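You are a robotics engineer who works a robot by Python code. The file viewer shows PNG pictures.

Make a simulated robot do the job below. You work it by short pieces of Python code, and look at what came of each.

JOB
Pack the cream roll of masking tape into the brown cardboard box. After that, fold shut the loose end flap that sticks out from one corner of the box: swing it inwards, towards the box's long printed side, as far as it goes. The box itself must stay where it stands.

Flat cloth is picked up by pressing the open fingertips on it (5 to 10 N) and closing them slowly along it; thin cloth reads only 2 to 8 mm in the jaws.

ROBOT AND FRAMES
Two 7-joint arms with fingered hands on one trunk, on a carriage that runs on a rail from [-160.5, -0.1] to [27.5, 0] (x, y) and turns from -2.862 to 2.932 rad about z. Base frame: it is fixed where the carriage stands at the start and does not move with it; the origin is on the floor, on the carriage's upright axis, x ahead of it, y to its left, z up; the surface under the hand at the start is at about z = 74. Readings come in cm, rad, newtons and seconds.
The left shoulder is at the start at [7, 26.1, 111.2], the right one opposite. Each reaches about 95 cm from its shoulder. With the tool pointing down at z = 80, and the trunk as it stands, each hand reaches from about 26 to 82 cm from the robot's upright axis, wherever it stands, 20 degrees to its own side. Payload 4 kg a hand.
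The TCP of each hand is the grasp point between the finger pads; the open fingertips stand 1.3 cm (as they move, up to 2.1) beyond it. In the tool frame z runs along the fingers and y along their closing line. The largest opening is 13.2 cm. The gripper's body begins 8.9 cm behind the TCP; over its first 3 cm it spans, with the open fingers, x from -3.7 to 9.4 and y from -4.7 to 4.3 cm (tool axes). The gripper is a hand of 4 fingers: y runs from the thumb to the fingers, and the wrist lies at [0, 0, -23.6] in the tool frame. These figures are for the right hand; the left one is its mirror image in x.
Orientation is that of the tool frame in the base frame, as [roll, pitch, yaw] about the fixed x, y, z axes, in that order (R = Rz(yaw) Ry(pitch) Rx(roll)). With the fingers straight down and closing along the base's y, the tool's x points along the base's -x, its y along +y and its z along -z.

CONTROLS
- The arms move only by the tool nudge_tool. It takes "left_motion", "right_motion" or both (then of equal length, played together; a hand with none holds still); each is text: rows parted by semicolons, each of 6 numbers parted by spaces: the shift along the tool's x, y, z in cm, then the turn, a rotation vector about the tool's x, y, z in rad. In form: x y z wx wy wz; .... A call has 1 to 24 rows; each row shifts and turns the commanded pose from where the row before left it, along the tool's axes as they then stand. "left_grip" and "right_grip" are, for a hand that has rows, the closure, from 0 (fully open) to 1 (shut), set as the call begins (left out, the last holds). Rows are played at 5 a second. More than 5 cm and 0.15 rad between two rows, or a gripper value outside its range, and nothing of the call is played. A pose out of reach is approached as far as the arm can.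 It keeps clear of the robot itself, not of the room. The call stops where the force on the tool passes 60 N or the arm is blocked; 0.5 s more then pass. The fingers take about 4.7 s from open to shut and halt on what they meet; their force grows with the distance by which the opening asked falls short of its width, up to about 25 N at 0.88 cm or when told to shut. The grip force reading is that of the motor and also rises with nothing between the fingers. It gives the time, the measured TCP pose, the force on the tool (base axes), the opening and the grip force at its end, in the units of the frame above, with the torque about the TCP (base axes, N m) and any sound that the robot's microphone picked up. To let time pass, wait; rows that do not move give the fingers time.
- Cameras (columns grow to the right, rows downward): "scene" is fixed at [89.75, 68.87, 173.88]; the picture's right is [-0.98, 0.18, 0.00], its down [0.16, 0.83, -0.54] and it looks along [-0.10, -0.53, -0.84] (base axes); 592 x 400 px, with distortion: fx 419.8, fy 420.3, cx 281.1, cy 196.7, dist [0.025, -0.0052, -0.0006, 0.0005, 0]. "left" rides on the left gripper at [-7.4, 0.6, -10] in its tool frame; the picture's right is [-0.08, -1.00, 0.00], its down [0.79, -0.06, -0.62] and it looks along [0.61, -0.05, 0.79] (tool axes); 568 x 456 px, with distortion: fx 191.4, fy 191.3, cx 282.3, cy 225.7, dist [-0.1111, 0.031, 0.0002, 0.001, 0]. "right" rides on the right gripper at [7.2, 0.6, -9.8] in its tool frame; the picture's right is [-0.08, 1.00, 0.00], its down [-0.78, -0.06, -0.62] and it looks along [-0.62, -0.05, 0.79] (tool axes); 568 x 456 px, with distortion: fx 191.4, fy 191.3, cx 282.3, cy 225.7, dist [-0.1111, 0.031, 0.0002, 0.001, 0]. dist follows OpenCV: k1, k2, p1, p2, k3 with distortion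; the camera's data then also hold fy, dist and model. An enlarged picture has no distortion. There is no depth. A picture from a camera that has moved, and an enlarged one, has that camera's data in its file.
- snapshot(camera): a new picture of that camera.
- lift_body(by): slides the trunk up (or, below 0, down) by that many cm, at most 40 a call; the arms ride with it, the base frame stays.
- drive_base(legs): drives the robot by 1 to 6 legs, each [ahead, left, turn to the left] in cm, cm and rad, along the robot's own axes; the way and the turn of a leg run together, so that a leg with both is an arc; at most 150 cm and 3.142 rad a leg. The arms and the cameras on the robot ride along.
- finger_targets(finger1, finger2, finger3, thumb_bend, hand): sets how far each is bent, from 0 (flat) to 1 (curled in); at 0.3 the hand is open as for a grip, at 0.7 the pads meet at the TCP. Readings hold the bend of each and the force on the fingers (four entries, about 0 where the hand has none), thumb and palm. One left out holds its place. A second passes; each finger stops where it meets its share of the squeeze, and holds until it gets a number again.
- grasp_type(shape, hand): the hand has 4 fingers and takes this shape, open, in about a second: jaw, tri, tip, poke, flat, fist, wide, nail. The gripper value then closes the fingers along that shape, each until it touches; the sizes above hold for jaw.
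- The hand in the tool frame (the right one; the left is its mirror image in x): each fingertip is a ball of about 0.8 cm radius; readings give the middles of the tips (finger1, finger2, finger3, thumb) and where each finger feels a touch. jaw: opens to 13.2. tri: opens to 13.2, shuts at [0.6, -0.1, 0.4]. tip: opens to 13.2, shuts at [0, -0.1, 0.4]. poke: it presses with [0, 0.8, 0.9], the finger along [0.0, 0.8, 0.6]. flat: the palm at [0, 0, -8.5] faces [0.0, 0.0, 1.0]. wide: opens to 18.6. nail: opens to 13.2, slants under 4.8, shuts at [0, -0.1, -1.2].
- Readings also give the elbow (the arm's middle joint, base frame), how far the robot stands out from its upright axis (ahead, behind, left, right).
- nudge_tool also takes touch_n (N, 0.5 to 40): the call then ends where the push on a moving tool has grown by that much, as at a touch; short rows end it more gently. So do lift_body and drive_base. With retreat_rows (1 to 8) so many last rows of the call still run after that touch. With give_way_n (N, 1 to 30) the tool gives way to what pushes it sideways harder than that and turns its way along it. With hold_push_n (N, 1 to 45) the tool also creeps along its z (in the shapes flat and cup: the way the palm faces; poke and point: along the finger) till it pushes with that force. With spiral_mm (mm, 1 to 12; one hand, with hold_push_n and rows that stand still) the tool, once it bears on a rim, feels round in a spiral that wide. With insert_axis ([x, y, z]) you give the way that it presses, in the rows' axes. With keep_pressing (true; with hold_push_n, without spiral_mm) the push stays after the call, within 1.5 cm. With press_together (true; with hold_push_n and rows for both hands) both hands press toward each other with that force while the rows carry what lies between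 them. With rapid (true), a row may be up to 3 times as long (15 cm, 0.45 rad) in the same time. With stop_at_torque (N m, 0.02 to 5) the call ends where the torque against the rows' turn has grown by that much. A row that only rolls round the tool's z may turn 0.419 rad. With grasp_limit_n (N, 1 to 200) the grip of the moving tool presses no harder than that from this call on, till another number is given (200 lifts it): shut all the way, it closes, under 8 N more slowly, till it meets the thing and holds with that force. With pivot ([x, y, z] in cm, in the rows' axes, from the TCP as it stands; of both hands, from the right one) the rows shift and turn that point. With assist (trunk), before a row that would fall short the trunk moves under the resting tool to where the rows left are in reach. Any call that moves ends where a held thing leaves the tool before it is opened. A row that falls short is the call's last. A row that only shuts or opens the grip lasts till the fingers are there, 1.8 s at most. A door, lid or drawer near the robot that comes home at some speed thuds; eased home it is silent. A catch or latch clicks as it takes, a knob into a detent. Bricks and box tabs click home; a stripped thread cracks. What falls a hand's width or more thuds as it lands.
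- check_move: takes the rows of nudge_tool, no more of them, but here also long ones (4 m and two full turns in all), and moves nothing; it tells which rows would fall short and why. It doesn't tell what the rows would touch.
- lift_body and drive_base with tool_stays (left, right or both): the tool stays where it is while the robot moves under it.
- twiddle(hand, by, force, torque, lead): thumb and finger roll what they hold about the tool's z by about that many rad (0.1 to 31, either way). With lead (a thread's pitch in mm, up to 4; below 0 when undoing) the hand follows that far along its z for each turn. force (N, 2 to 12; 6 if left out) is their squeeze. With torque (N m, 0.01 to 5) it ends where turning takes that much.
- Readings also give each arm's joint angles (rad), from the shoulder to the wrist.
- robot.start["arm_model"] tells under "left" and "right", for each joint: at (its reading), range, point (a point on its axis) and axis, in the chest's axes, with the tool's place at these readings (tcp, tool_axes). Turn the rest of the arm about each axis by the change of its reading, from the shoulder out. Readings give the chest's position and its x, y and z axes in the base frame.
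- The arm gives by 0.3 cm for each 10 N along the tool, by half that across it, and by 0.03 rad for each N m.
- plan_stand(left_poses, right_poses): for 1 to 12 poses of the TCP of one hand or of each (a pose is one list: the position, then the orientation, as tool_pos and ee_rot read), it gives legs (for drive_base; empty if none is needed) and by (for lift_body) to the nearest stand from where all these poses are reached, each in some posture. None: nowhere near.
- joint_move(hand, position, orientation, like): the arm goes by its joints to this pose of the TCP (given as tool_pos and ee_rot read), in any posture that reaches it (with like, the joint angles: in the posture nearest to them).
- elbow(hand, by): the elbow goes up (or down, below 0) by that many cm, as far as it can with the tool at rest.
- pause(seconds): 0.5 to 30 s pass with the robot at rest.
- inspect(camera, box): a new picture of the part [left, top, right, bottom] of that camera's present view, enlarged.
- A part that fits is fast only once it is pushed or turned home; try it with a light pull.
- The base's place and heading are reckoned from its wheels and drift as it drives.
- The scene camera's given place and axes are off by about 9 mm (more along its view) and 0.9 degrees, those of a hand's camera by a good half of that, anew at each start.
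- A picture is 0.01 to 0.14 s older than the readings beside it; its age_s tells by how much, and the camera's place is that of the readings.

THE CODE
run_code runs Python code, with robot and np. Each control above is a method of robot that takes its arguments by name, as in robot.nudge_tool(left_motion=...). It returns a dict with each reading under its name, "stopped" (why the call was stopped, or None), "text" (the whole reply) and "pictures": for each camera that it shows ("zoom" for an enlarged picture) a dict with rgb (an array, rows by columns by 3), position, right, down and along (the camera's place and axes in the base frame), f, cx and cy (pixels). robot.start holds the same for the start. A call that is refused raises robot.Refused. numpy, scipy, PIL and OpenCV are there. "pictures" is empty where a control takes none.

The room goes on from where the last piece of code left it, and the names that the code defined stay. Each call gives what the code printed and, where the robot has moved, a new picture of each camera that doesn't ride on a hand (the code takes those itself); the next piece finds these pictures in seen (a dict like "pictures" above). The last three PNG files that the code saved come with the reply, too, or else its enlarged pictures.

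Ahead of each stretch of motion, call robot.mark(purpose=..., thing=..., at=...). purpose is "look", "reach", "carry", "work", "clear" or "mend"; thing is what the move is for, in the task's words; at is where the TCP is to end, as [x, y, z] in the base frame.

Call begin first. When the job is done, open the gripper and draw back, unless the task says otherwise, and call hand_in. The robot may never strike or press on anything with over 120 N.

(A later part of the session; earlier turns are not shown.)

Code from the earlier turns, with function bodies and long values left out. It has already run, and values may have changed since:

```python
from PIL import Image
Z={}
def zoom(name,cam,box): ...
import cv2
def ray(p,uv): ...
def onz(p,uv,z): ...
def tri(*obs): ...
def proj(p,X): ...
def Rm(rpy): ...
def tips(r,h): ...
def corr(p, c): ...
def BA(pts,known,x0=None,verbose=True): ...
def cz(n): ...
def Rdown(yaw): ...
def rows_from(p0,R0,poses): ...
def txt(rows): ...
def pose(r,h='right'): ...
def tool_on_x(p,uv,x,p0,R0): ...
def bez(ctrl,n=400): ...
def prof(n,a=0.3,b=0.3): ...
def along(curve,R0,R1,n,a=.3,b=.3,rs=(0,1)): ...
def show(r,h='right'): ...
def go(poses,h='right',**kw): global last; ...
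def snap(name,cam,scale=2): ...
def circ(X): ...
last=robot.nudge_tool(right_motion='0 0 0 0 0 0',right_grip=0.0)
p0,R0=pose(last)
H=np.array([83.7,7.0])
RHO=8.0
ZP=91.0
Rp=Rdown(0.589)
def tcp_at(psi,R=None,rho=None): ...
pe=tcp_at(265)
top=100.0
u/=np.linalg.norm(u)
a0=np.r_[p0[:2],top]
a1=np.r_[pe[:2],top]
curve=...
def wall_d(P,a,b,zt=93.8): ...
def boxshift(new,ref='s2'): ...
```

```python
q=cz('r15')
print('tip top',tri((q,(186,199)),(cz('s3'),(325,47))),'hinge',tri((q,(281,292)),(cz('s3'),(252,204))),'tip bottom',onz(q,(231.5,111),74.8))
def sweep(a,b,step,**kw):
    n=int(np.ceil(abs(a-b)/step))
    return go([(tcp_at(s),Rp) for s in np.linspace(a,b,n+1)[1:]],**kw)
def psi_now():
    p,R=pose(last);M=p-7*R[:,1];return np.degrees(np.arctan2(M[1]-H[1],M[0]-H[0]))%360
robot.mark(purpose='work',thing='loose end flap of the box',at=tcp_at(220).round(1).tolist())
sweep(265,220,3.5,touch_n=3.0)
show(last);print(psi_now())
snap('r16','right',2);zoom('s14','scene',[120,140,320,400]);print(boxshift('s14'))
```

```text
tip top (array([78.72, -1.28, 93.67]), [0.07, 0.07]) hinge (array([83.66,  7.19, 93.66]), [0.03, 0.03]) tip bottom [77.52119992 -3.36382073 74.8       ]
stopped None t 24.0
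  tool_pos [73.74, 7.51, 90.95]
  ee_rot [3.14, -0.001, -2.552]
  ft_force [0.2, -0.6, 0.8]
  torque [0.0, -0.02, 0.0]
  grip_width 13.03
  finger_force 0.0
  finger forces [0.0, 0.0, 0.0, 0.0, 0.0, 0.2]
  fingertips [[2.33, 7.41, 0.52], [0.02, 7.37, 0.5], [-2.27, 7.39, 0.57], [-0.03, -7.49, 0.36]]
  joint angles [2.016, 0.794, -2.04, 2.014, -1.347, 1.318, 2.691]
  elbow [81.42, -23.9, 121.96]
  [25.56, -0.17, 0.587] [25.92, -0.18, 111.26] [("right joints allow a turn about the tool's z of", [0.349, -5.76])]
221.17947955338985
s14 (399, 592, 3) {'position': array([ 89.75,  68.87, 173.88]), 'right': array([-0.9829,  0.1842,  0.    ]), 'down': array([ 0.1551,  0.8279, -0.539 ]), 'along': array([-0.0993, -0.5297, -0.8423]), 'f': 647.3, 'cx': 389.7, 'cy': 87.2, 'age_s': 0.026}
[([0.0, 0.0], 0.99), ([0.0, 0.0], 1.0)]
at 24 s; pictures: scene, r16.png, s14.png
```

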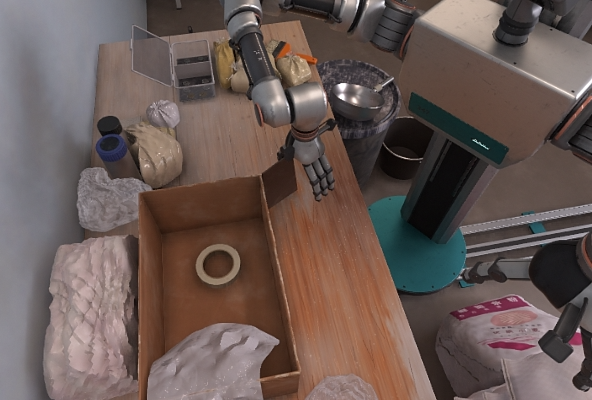

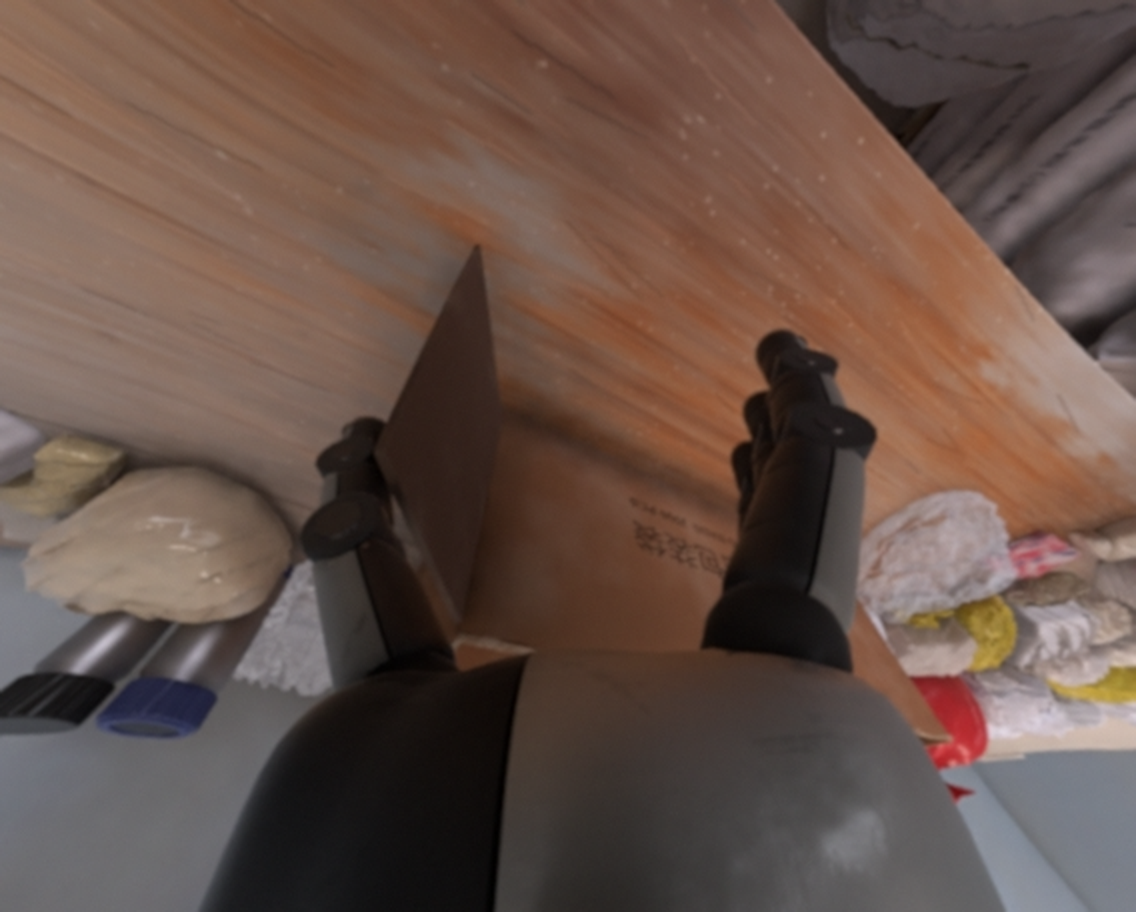

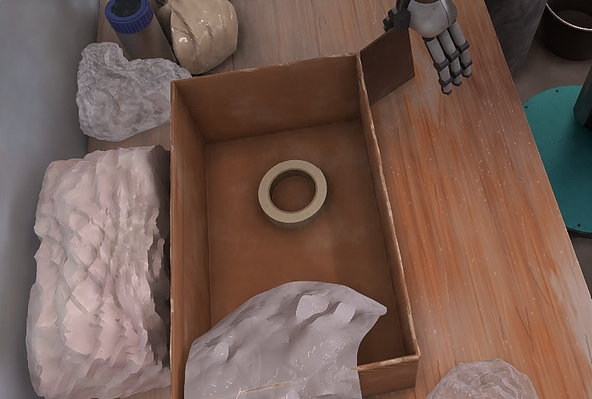

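```python
H=np.array([83.7,7.15])
robot.mark(purpose='work',thing='loose end flap of the box',at=tcp_at(101).round(1).tolist())
for b in (185,150,120):
    sweep(psi_now(),b,3.0,touch_n=1.0)
    Z['s15']=robot.inspect(camera='scene',box=[120,140,320,400])['pictures']['zoom']
    bs=boxshift('s15')
    print(b,round(psi_now(),1),last['stopped'],last['right_ft_force'],last['right_finger forces'],last['right_fingertips'][3],bs)
    if last['stopped'] or max(np.linalg.norm(x[0]) for x in bs)>0.12 or last['right_finger forces'][4]>0.6 or abs(last['right_fingertips'][3][1]+7.5)>0.35: break
show(last)
snap('r17','right',2);Image.fromarray(Z['s15']['rgb']).save('s15.png')
```

```text
185 184.7 None [0.6, 0.6, 0.1] [0.0, 0.1, 0.0, 0.0, 0.0, 0.0] [-0.03, -7.49, 0.36] [([0.0, 0.0], 0.99), ([0.0, 0.0], 1.0)]
150 175.9 stopped in row 5 (right hand): the force on the tool changed by as much as was asked; the commanded pose now lies on the row's line, as far along as the tool got [0.9, -0.1, 1.0] [0.0, 0.1, 0.0, 0.0, 0.1, 0.0] [-0.05, -7.6, 0.38] [([0.0, 0.05], 0.97), ([0.17, 0.22], 0.98)]
stopped stopped in row 5 (right hand): the force on the tool changed by as much as was asked; the commanded pose now lies on the row's line, as far along as the tool got t 28.6
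  tool_pos [71.68, 13.55, 90.86]
  ee_rot [3.141, 0.002, -2.553]
  ft_force [0.9, -0.1, 1.0]
  torque [0.01, -0.02, -0.01]
  grip_width 13.15
  finger_force 0.1
  finger forces [0.0, 0.1, 0.0, 0.0, 0.1, 0.0]
  fingertips [[2.33, 7.41, 0.52], [0.02, 7.37, 0.5], [-2.27, 7.39, 0.57], [-0.05, -7.6, 0.38]]
  joint angles [1.984, 0.611, -2.007, 1.916, -1.309, 1.288, 2.765]
  elbow [81.99, -16.97, 123.12]
  [25.56, -0.17, 0.587] [25.92, -0.19, 111.24] [("right joints allow a turn about the tool's z of", [0.349, -5.76]), ('heard', 'thud'), ('stopped in row 5 (right hand)', "the force on the tool changed by as much as was asked; the commanded pose now lies on the row's line, as far along as the tool got")]
at 29 s; pictures: scene, r17.png, s15.png
```

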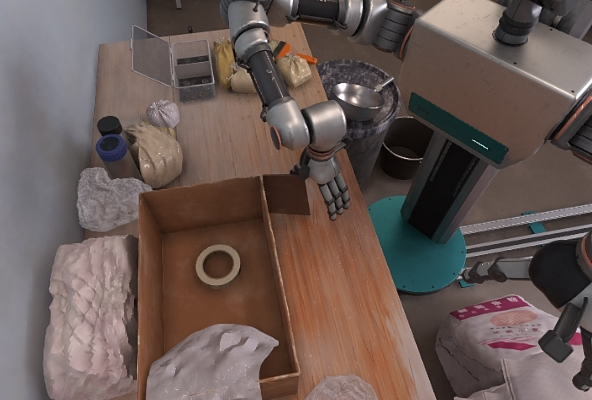

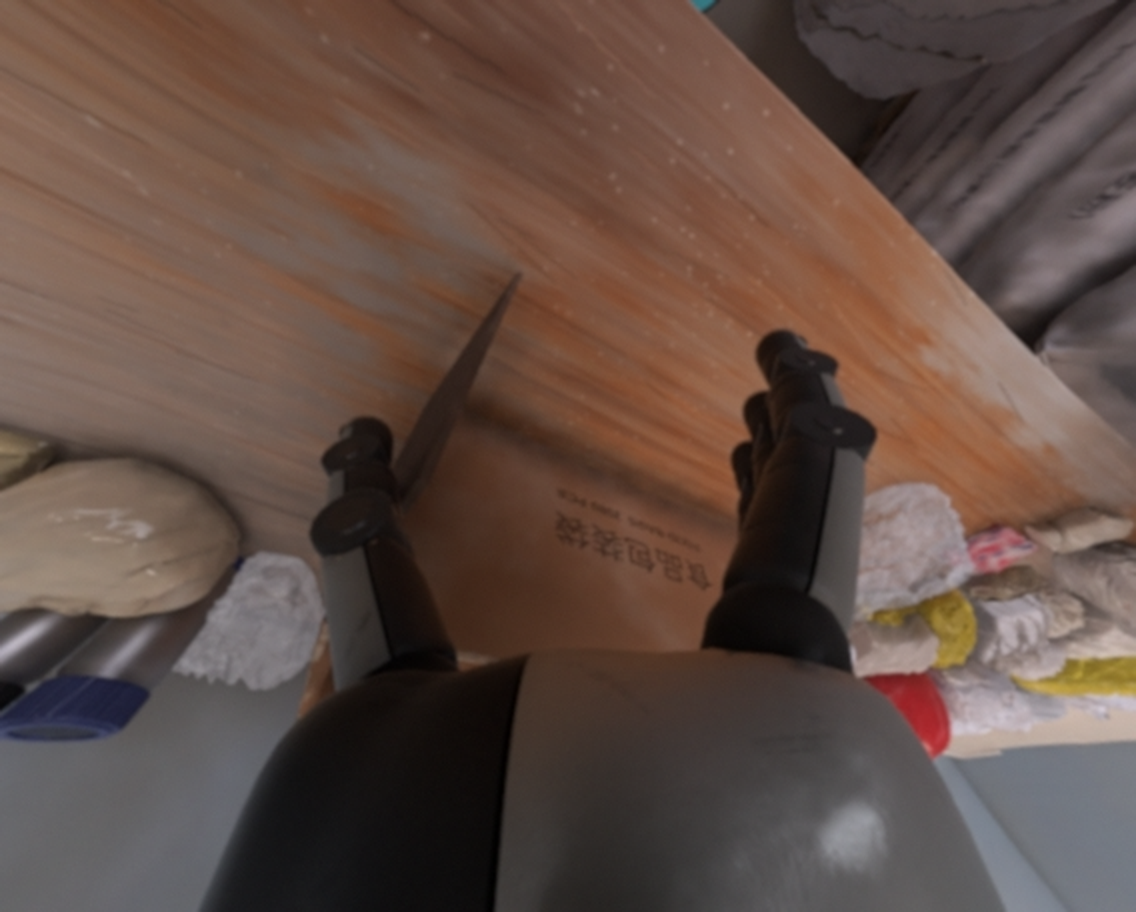

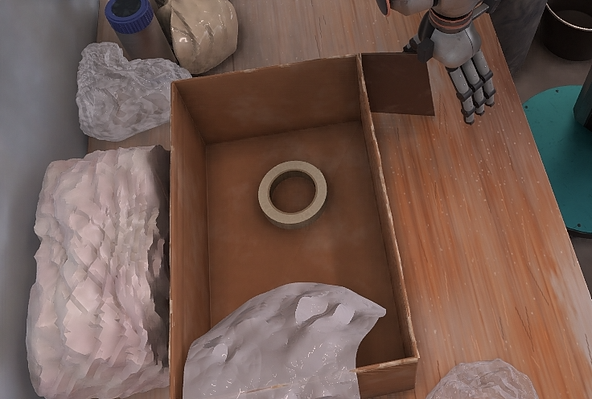

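```python
zoom('s16','scene',[245,155,345,222]);zoom('r18','right',[150,120,300,290]);
def ang(X): return round(float(np.degrees(np.arctan2(X[1]-H[1],X[0]-H[0]))%360),1),round(float(np.linalg.norm(X[:2]-H)),2)
X=onz(cz('r17'),(260,136),74.8);print(X,ang(X))
X=onz(cz('s15'),(434,116),74.8);print(X,ang(X))
print(tri((cz('r17'),(260,136)),(cz('s15'),(434,116))))
print(tips(last,'right'))
```

```text
s16 (399, 592, 3) {'position': array([ 89.75,  68.87, 173.88]), 'right': array([-0.9829,  0.1842,  0.    ]), 'down': array([ 0.1551,  0.8279, -0.539 ]), 'along': array([-0.0993, -0.5297, -0.8423]), 'f': 2484.9, 'cx': 213.8, 'cy': 248.0, 'age_s': 0.025}
r18 (453, 568, 3) {'position': array([ 65.47,   9.94, 100.65]), 'right': array([-4.909e-01,  8.712e-01,  7.000e-04]), 'down': array([0.6857, 0.3858, 0.6173]), 'along': array([ 0.5374,  0.3035, -0.7868]), 'f': 473.1, 'cx': 438.9, 'cy': 283.5, 'age_s': 0.048}
[71.40296686  9.98441342 74.8       ] (167.0, 12.62)
[71.47080459 10.01183056 74.8       ] (166.8, 12.56)
(array([71.44,  9.98, 74.71]), [0.02, 0.02])
[[65.62881126 18.42030151 90.33973269]
 [67.57226819 19.66948932 90.36432894]
 [69.46589927 20.95762096 90.29892094]
 [75.94155187  7.25728121 90.47559667]]
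at 29 s; pictures: s16.png, r18.png
```

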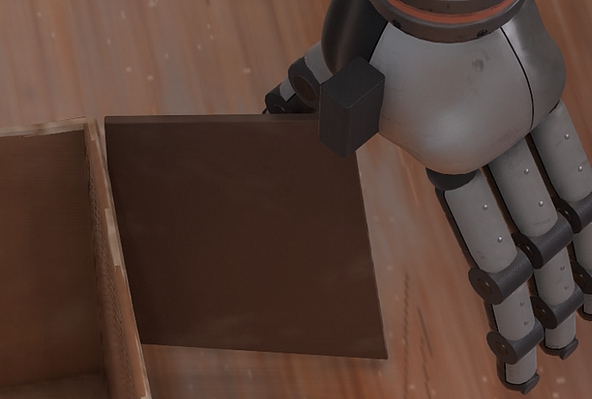

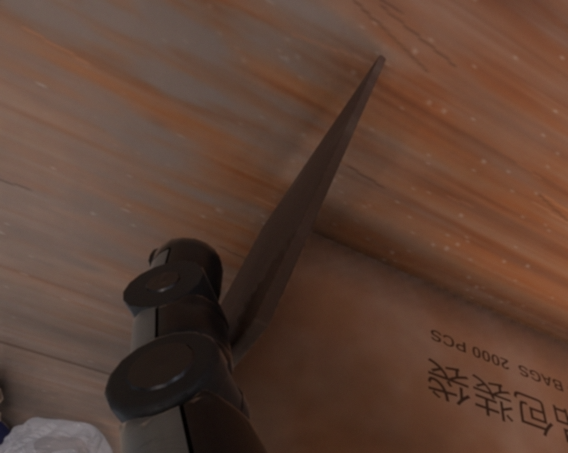

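```python
p0,R0=pose(last)
nrm=np.array([0.2,0.98,0])
robot.mark(purpose='work',thing='loose end flap of the box',at=(p0+nrm*0.5).round(1).tolist())
go([(p0+nrm*0.07*k,R0) for k in range(1,10)],touch_n=0.8)
show(last);print(psi_now(),pose(last)[0]-p0)
Z['s17']=robot.inspect(camera='scene',box=[120,140,320,400])['pictures']['zoom'];print(boxshift('s17'))
zoom('s18','scene',[245,155,345,222]);zoom('r19','right',[150,120,300,290]);
```

```text
stopped stopped in row 4 (right hand): the force on the tool changed by as much as was asked; the commanded pose now lies on the row's line, as far along as the tool got t 29.8
  tool_pos [71.83, 13.52, 90.95]
  ee_rot [3.141, 0.0, -2.553]
  ft_force [0.8, -0.1, 0.4]
  torque [-0.03, -0.01, 0.02]
  grip_width 13.05
  finger_force 0.0
  finger forces [0.0, 0.0, 0.0, 0.0, 0.0, 0.0]
  fingertips [[2.33, 7.41, 0.52], [0.02, 7.37, 0.5], [-2.27, 7.39, 0.57], [-0.01, -7.61, 0.32]]
  joint angles [1.984, 0.611, -2.007, 1.911, -1.307, 1.288, 2.761]
  elbow [81.75, -16.84, 123.11]
  [25.56, -0.17, 0.587] [25.92, -0.18, 111.24] [("right joints allow a turn about the tool's z of", [0.349, -5.76]), ('stopped in row 4 (right hand)', "the force on the tool changed by as much as was asked; the commanded pose now lies on the row's line, as far along as the tool got")]
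176.07378787345897 [ 0.15 -0.03  0.09]
[([0.0, 0.05], 0.97), ([0.17, 0.22], 0.98)]
s18 (399, 592, 3) {'position': array([ 89.75,  68.87, 173.88]), 'right': array([-0.9829,  0.1842,  0.    ]), 'down': array([ 0.1551,  0.8279, -0.539 ]), 'along': array([-0.0993, -0.5297, -0.8423]), 'f': 2484.9, 'cx': 213.8, 'cy': 248.0, 'age_s': 0.036}
r19 (453, 568, 3) {'position': array([ 65.51,  10.03, 100.68]), 'right': array([-0.4902,  0.8716,  0.0009]), 'down': array([0.6859, 0.3852, 0.6174]), 'along': array([ 0.5378,  0.3033, -0.7866]), 'f': 473.1, 'cx': 438.9, 'cy': 283.5, 'age_s': 0.026}
at 30 s; pictures: scene, s18.png, r19.png
```

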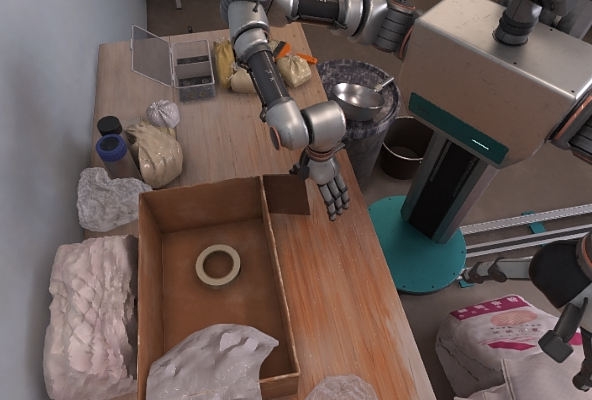

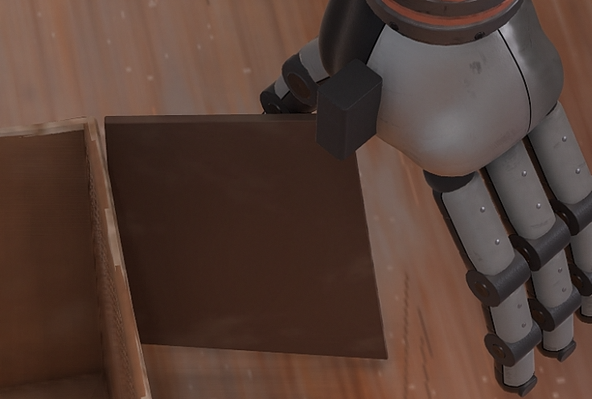

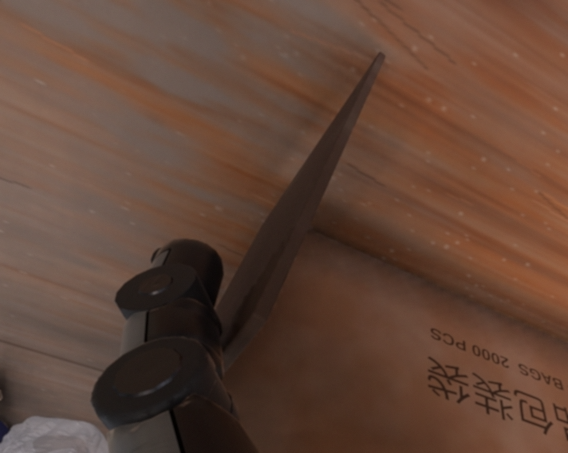

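```python
p0,R0=pose(last)
tgt=np.array([71.0,9.0,108.0])
robot.mark(purpose='clear',thing='loose end flap of the box',at=tgt.tolist())
go(along(bez([p0,p0+[-0.3,-1.8,4],tgt]),R0,R0,8,a=.5,b=.35))
show(last)
snap('r20','right',2);zoom('s19','scene',[120,140,320,400]);print(boxshift('s19'))
zoom('s20','scene',[245,155,345,222]);
```

```text
stopped None t 31.9
  tool_pos [70.82, 9.13, 108.08]
  ee_rot [3.141, 0.002, -2.553]
  ft_force [0.4, -0.2, 0.5]
  torque [-0.01, 0.03, -0.01]
  grip_width 13.15
  finger_force 0.0
  finger forces [0.0, 0.0, 0.0, 0.0, 0.0, 0.0]
  fingertips [[2.33, 7.41, 0.52], [0.02, 7.37, 0.5], [-2.27, 7.39, 0.57], [-0.06, -7.59, 0.35]]
  joint angles [2.257, 0.723, -1.864, 1.894, -1.038, 1.588, 2.67]
  elbow [78.39, -23.35, 129.53]
  [25.56, -0.17, 0.587] [25.91, -0.19, 111.22] [("right joints allow a turn about the tool's z of", [0.349, -5.76])]
s19 (399, 592, 3) {'position': array([ 89.75,  68.87, 173.88]), 'right': array([-0.9829,  0.1842,  0.    ]), 'down': array([ 0.1551,  0.8279, -0.539 ]), 'along': array([-0.0993, -0.5297, -0.8423]), 'f': 647.3, 'cx': 389.7, 'cy': 87.2, 'age_s': 0.022}
[([0.0, 0.05], 0.97), ([0.17, 0.22], 0.98)]
s20 (399, 592, 3) {'position': array([ 89.75,  68.87, 173.88]), 'right': array([-0.9829,  0.1842,  0.    ]), 'down': array([ 0.1551,  0.8279, -0.539 ]), 'along': array([-0.0993, -0.5297, -0.8423]), 'f': 2484.9, 'cx': 213.8, 'cy': 248.0, 'age_s': 0.022}
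at 32 s; pictures: scene, r20.png, s19.png, s20.png
```

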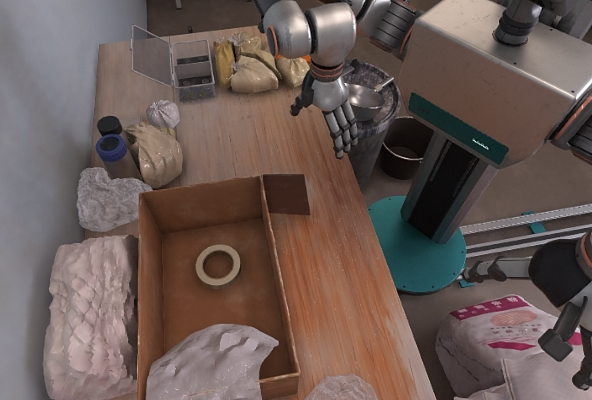

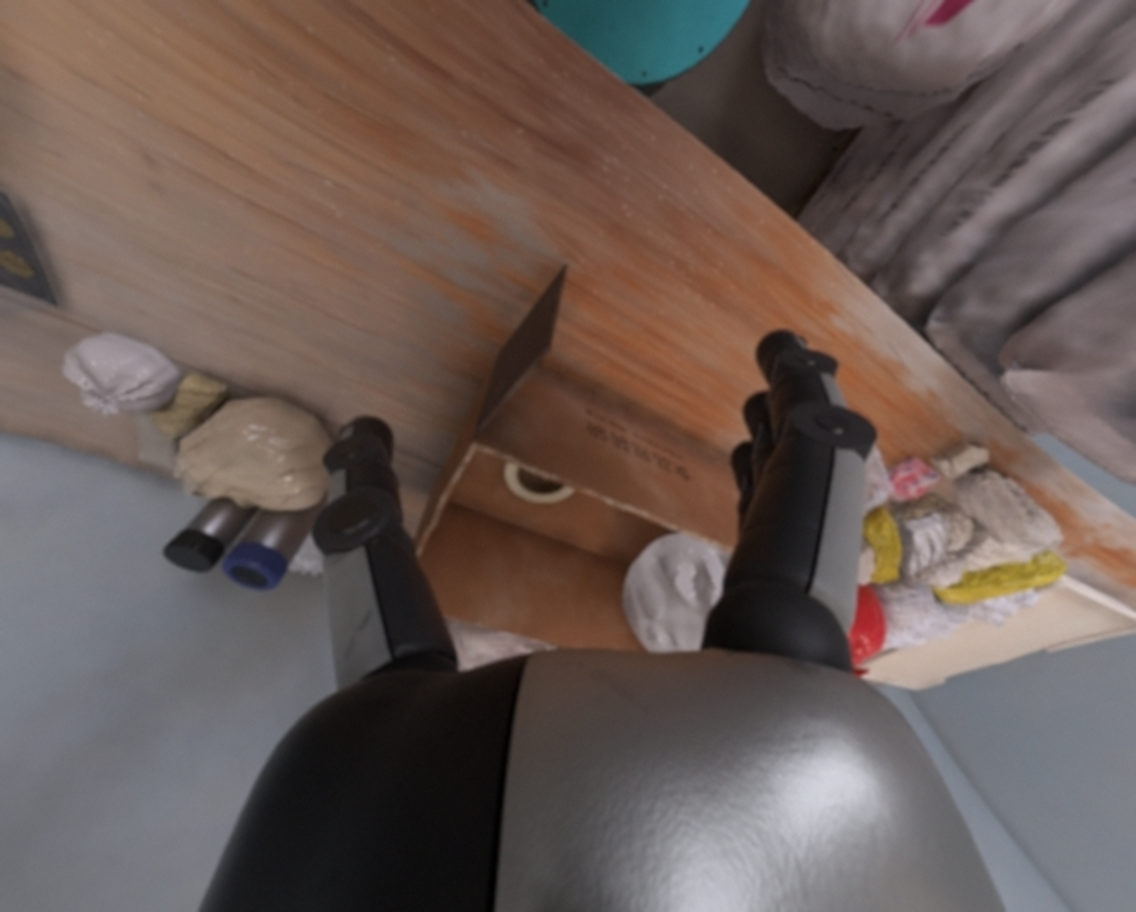

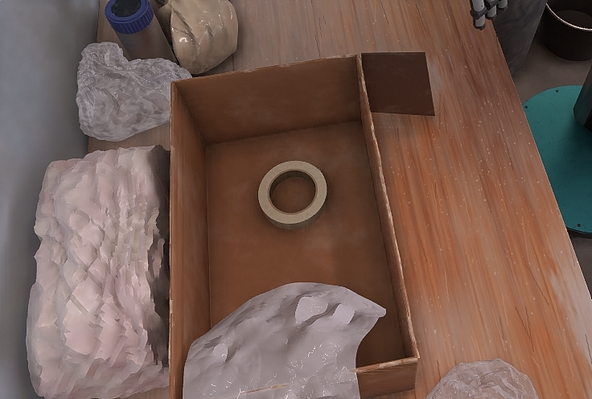

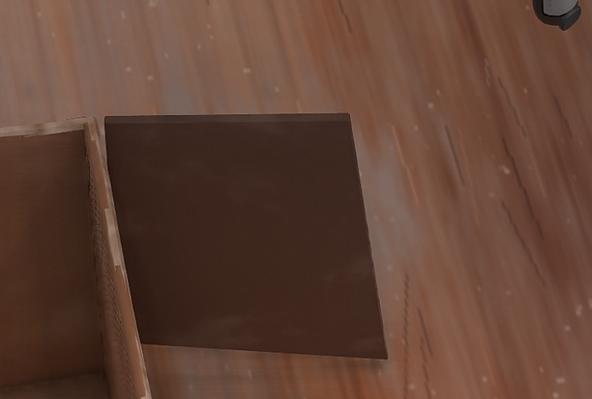

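Request:
hand_in()

```text
Handed in.
```

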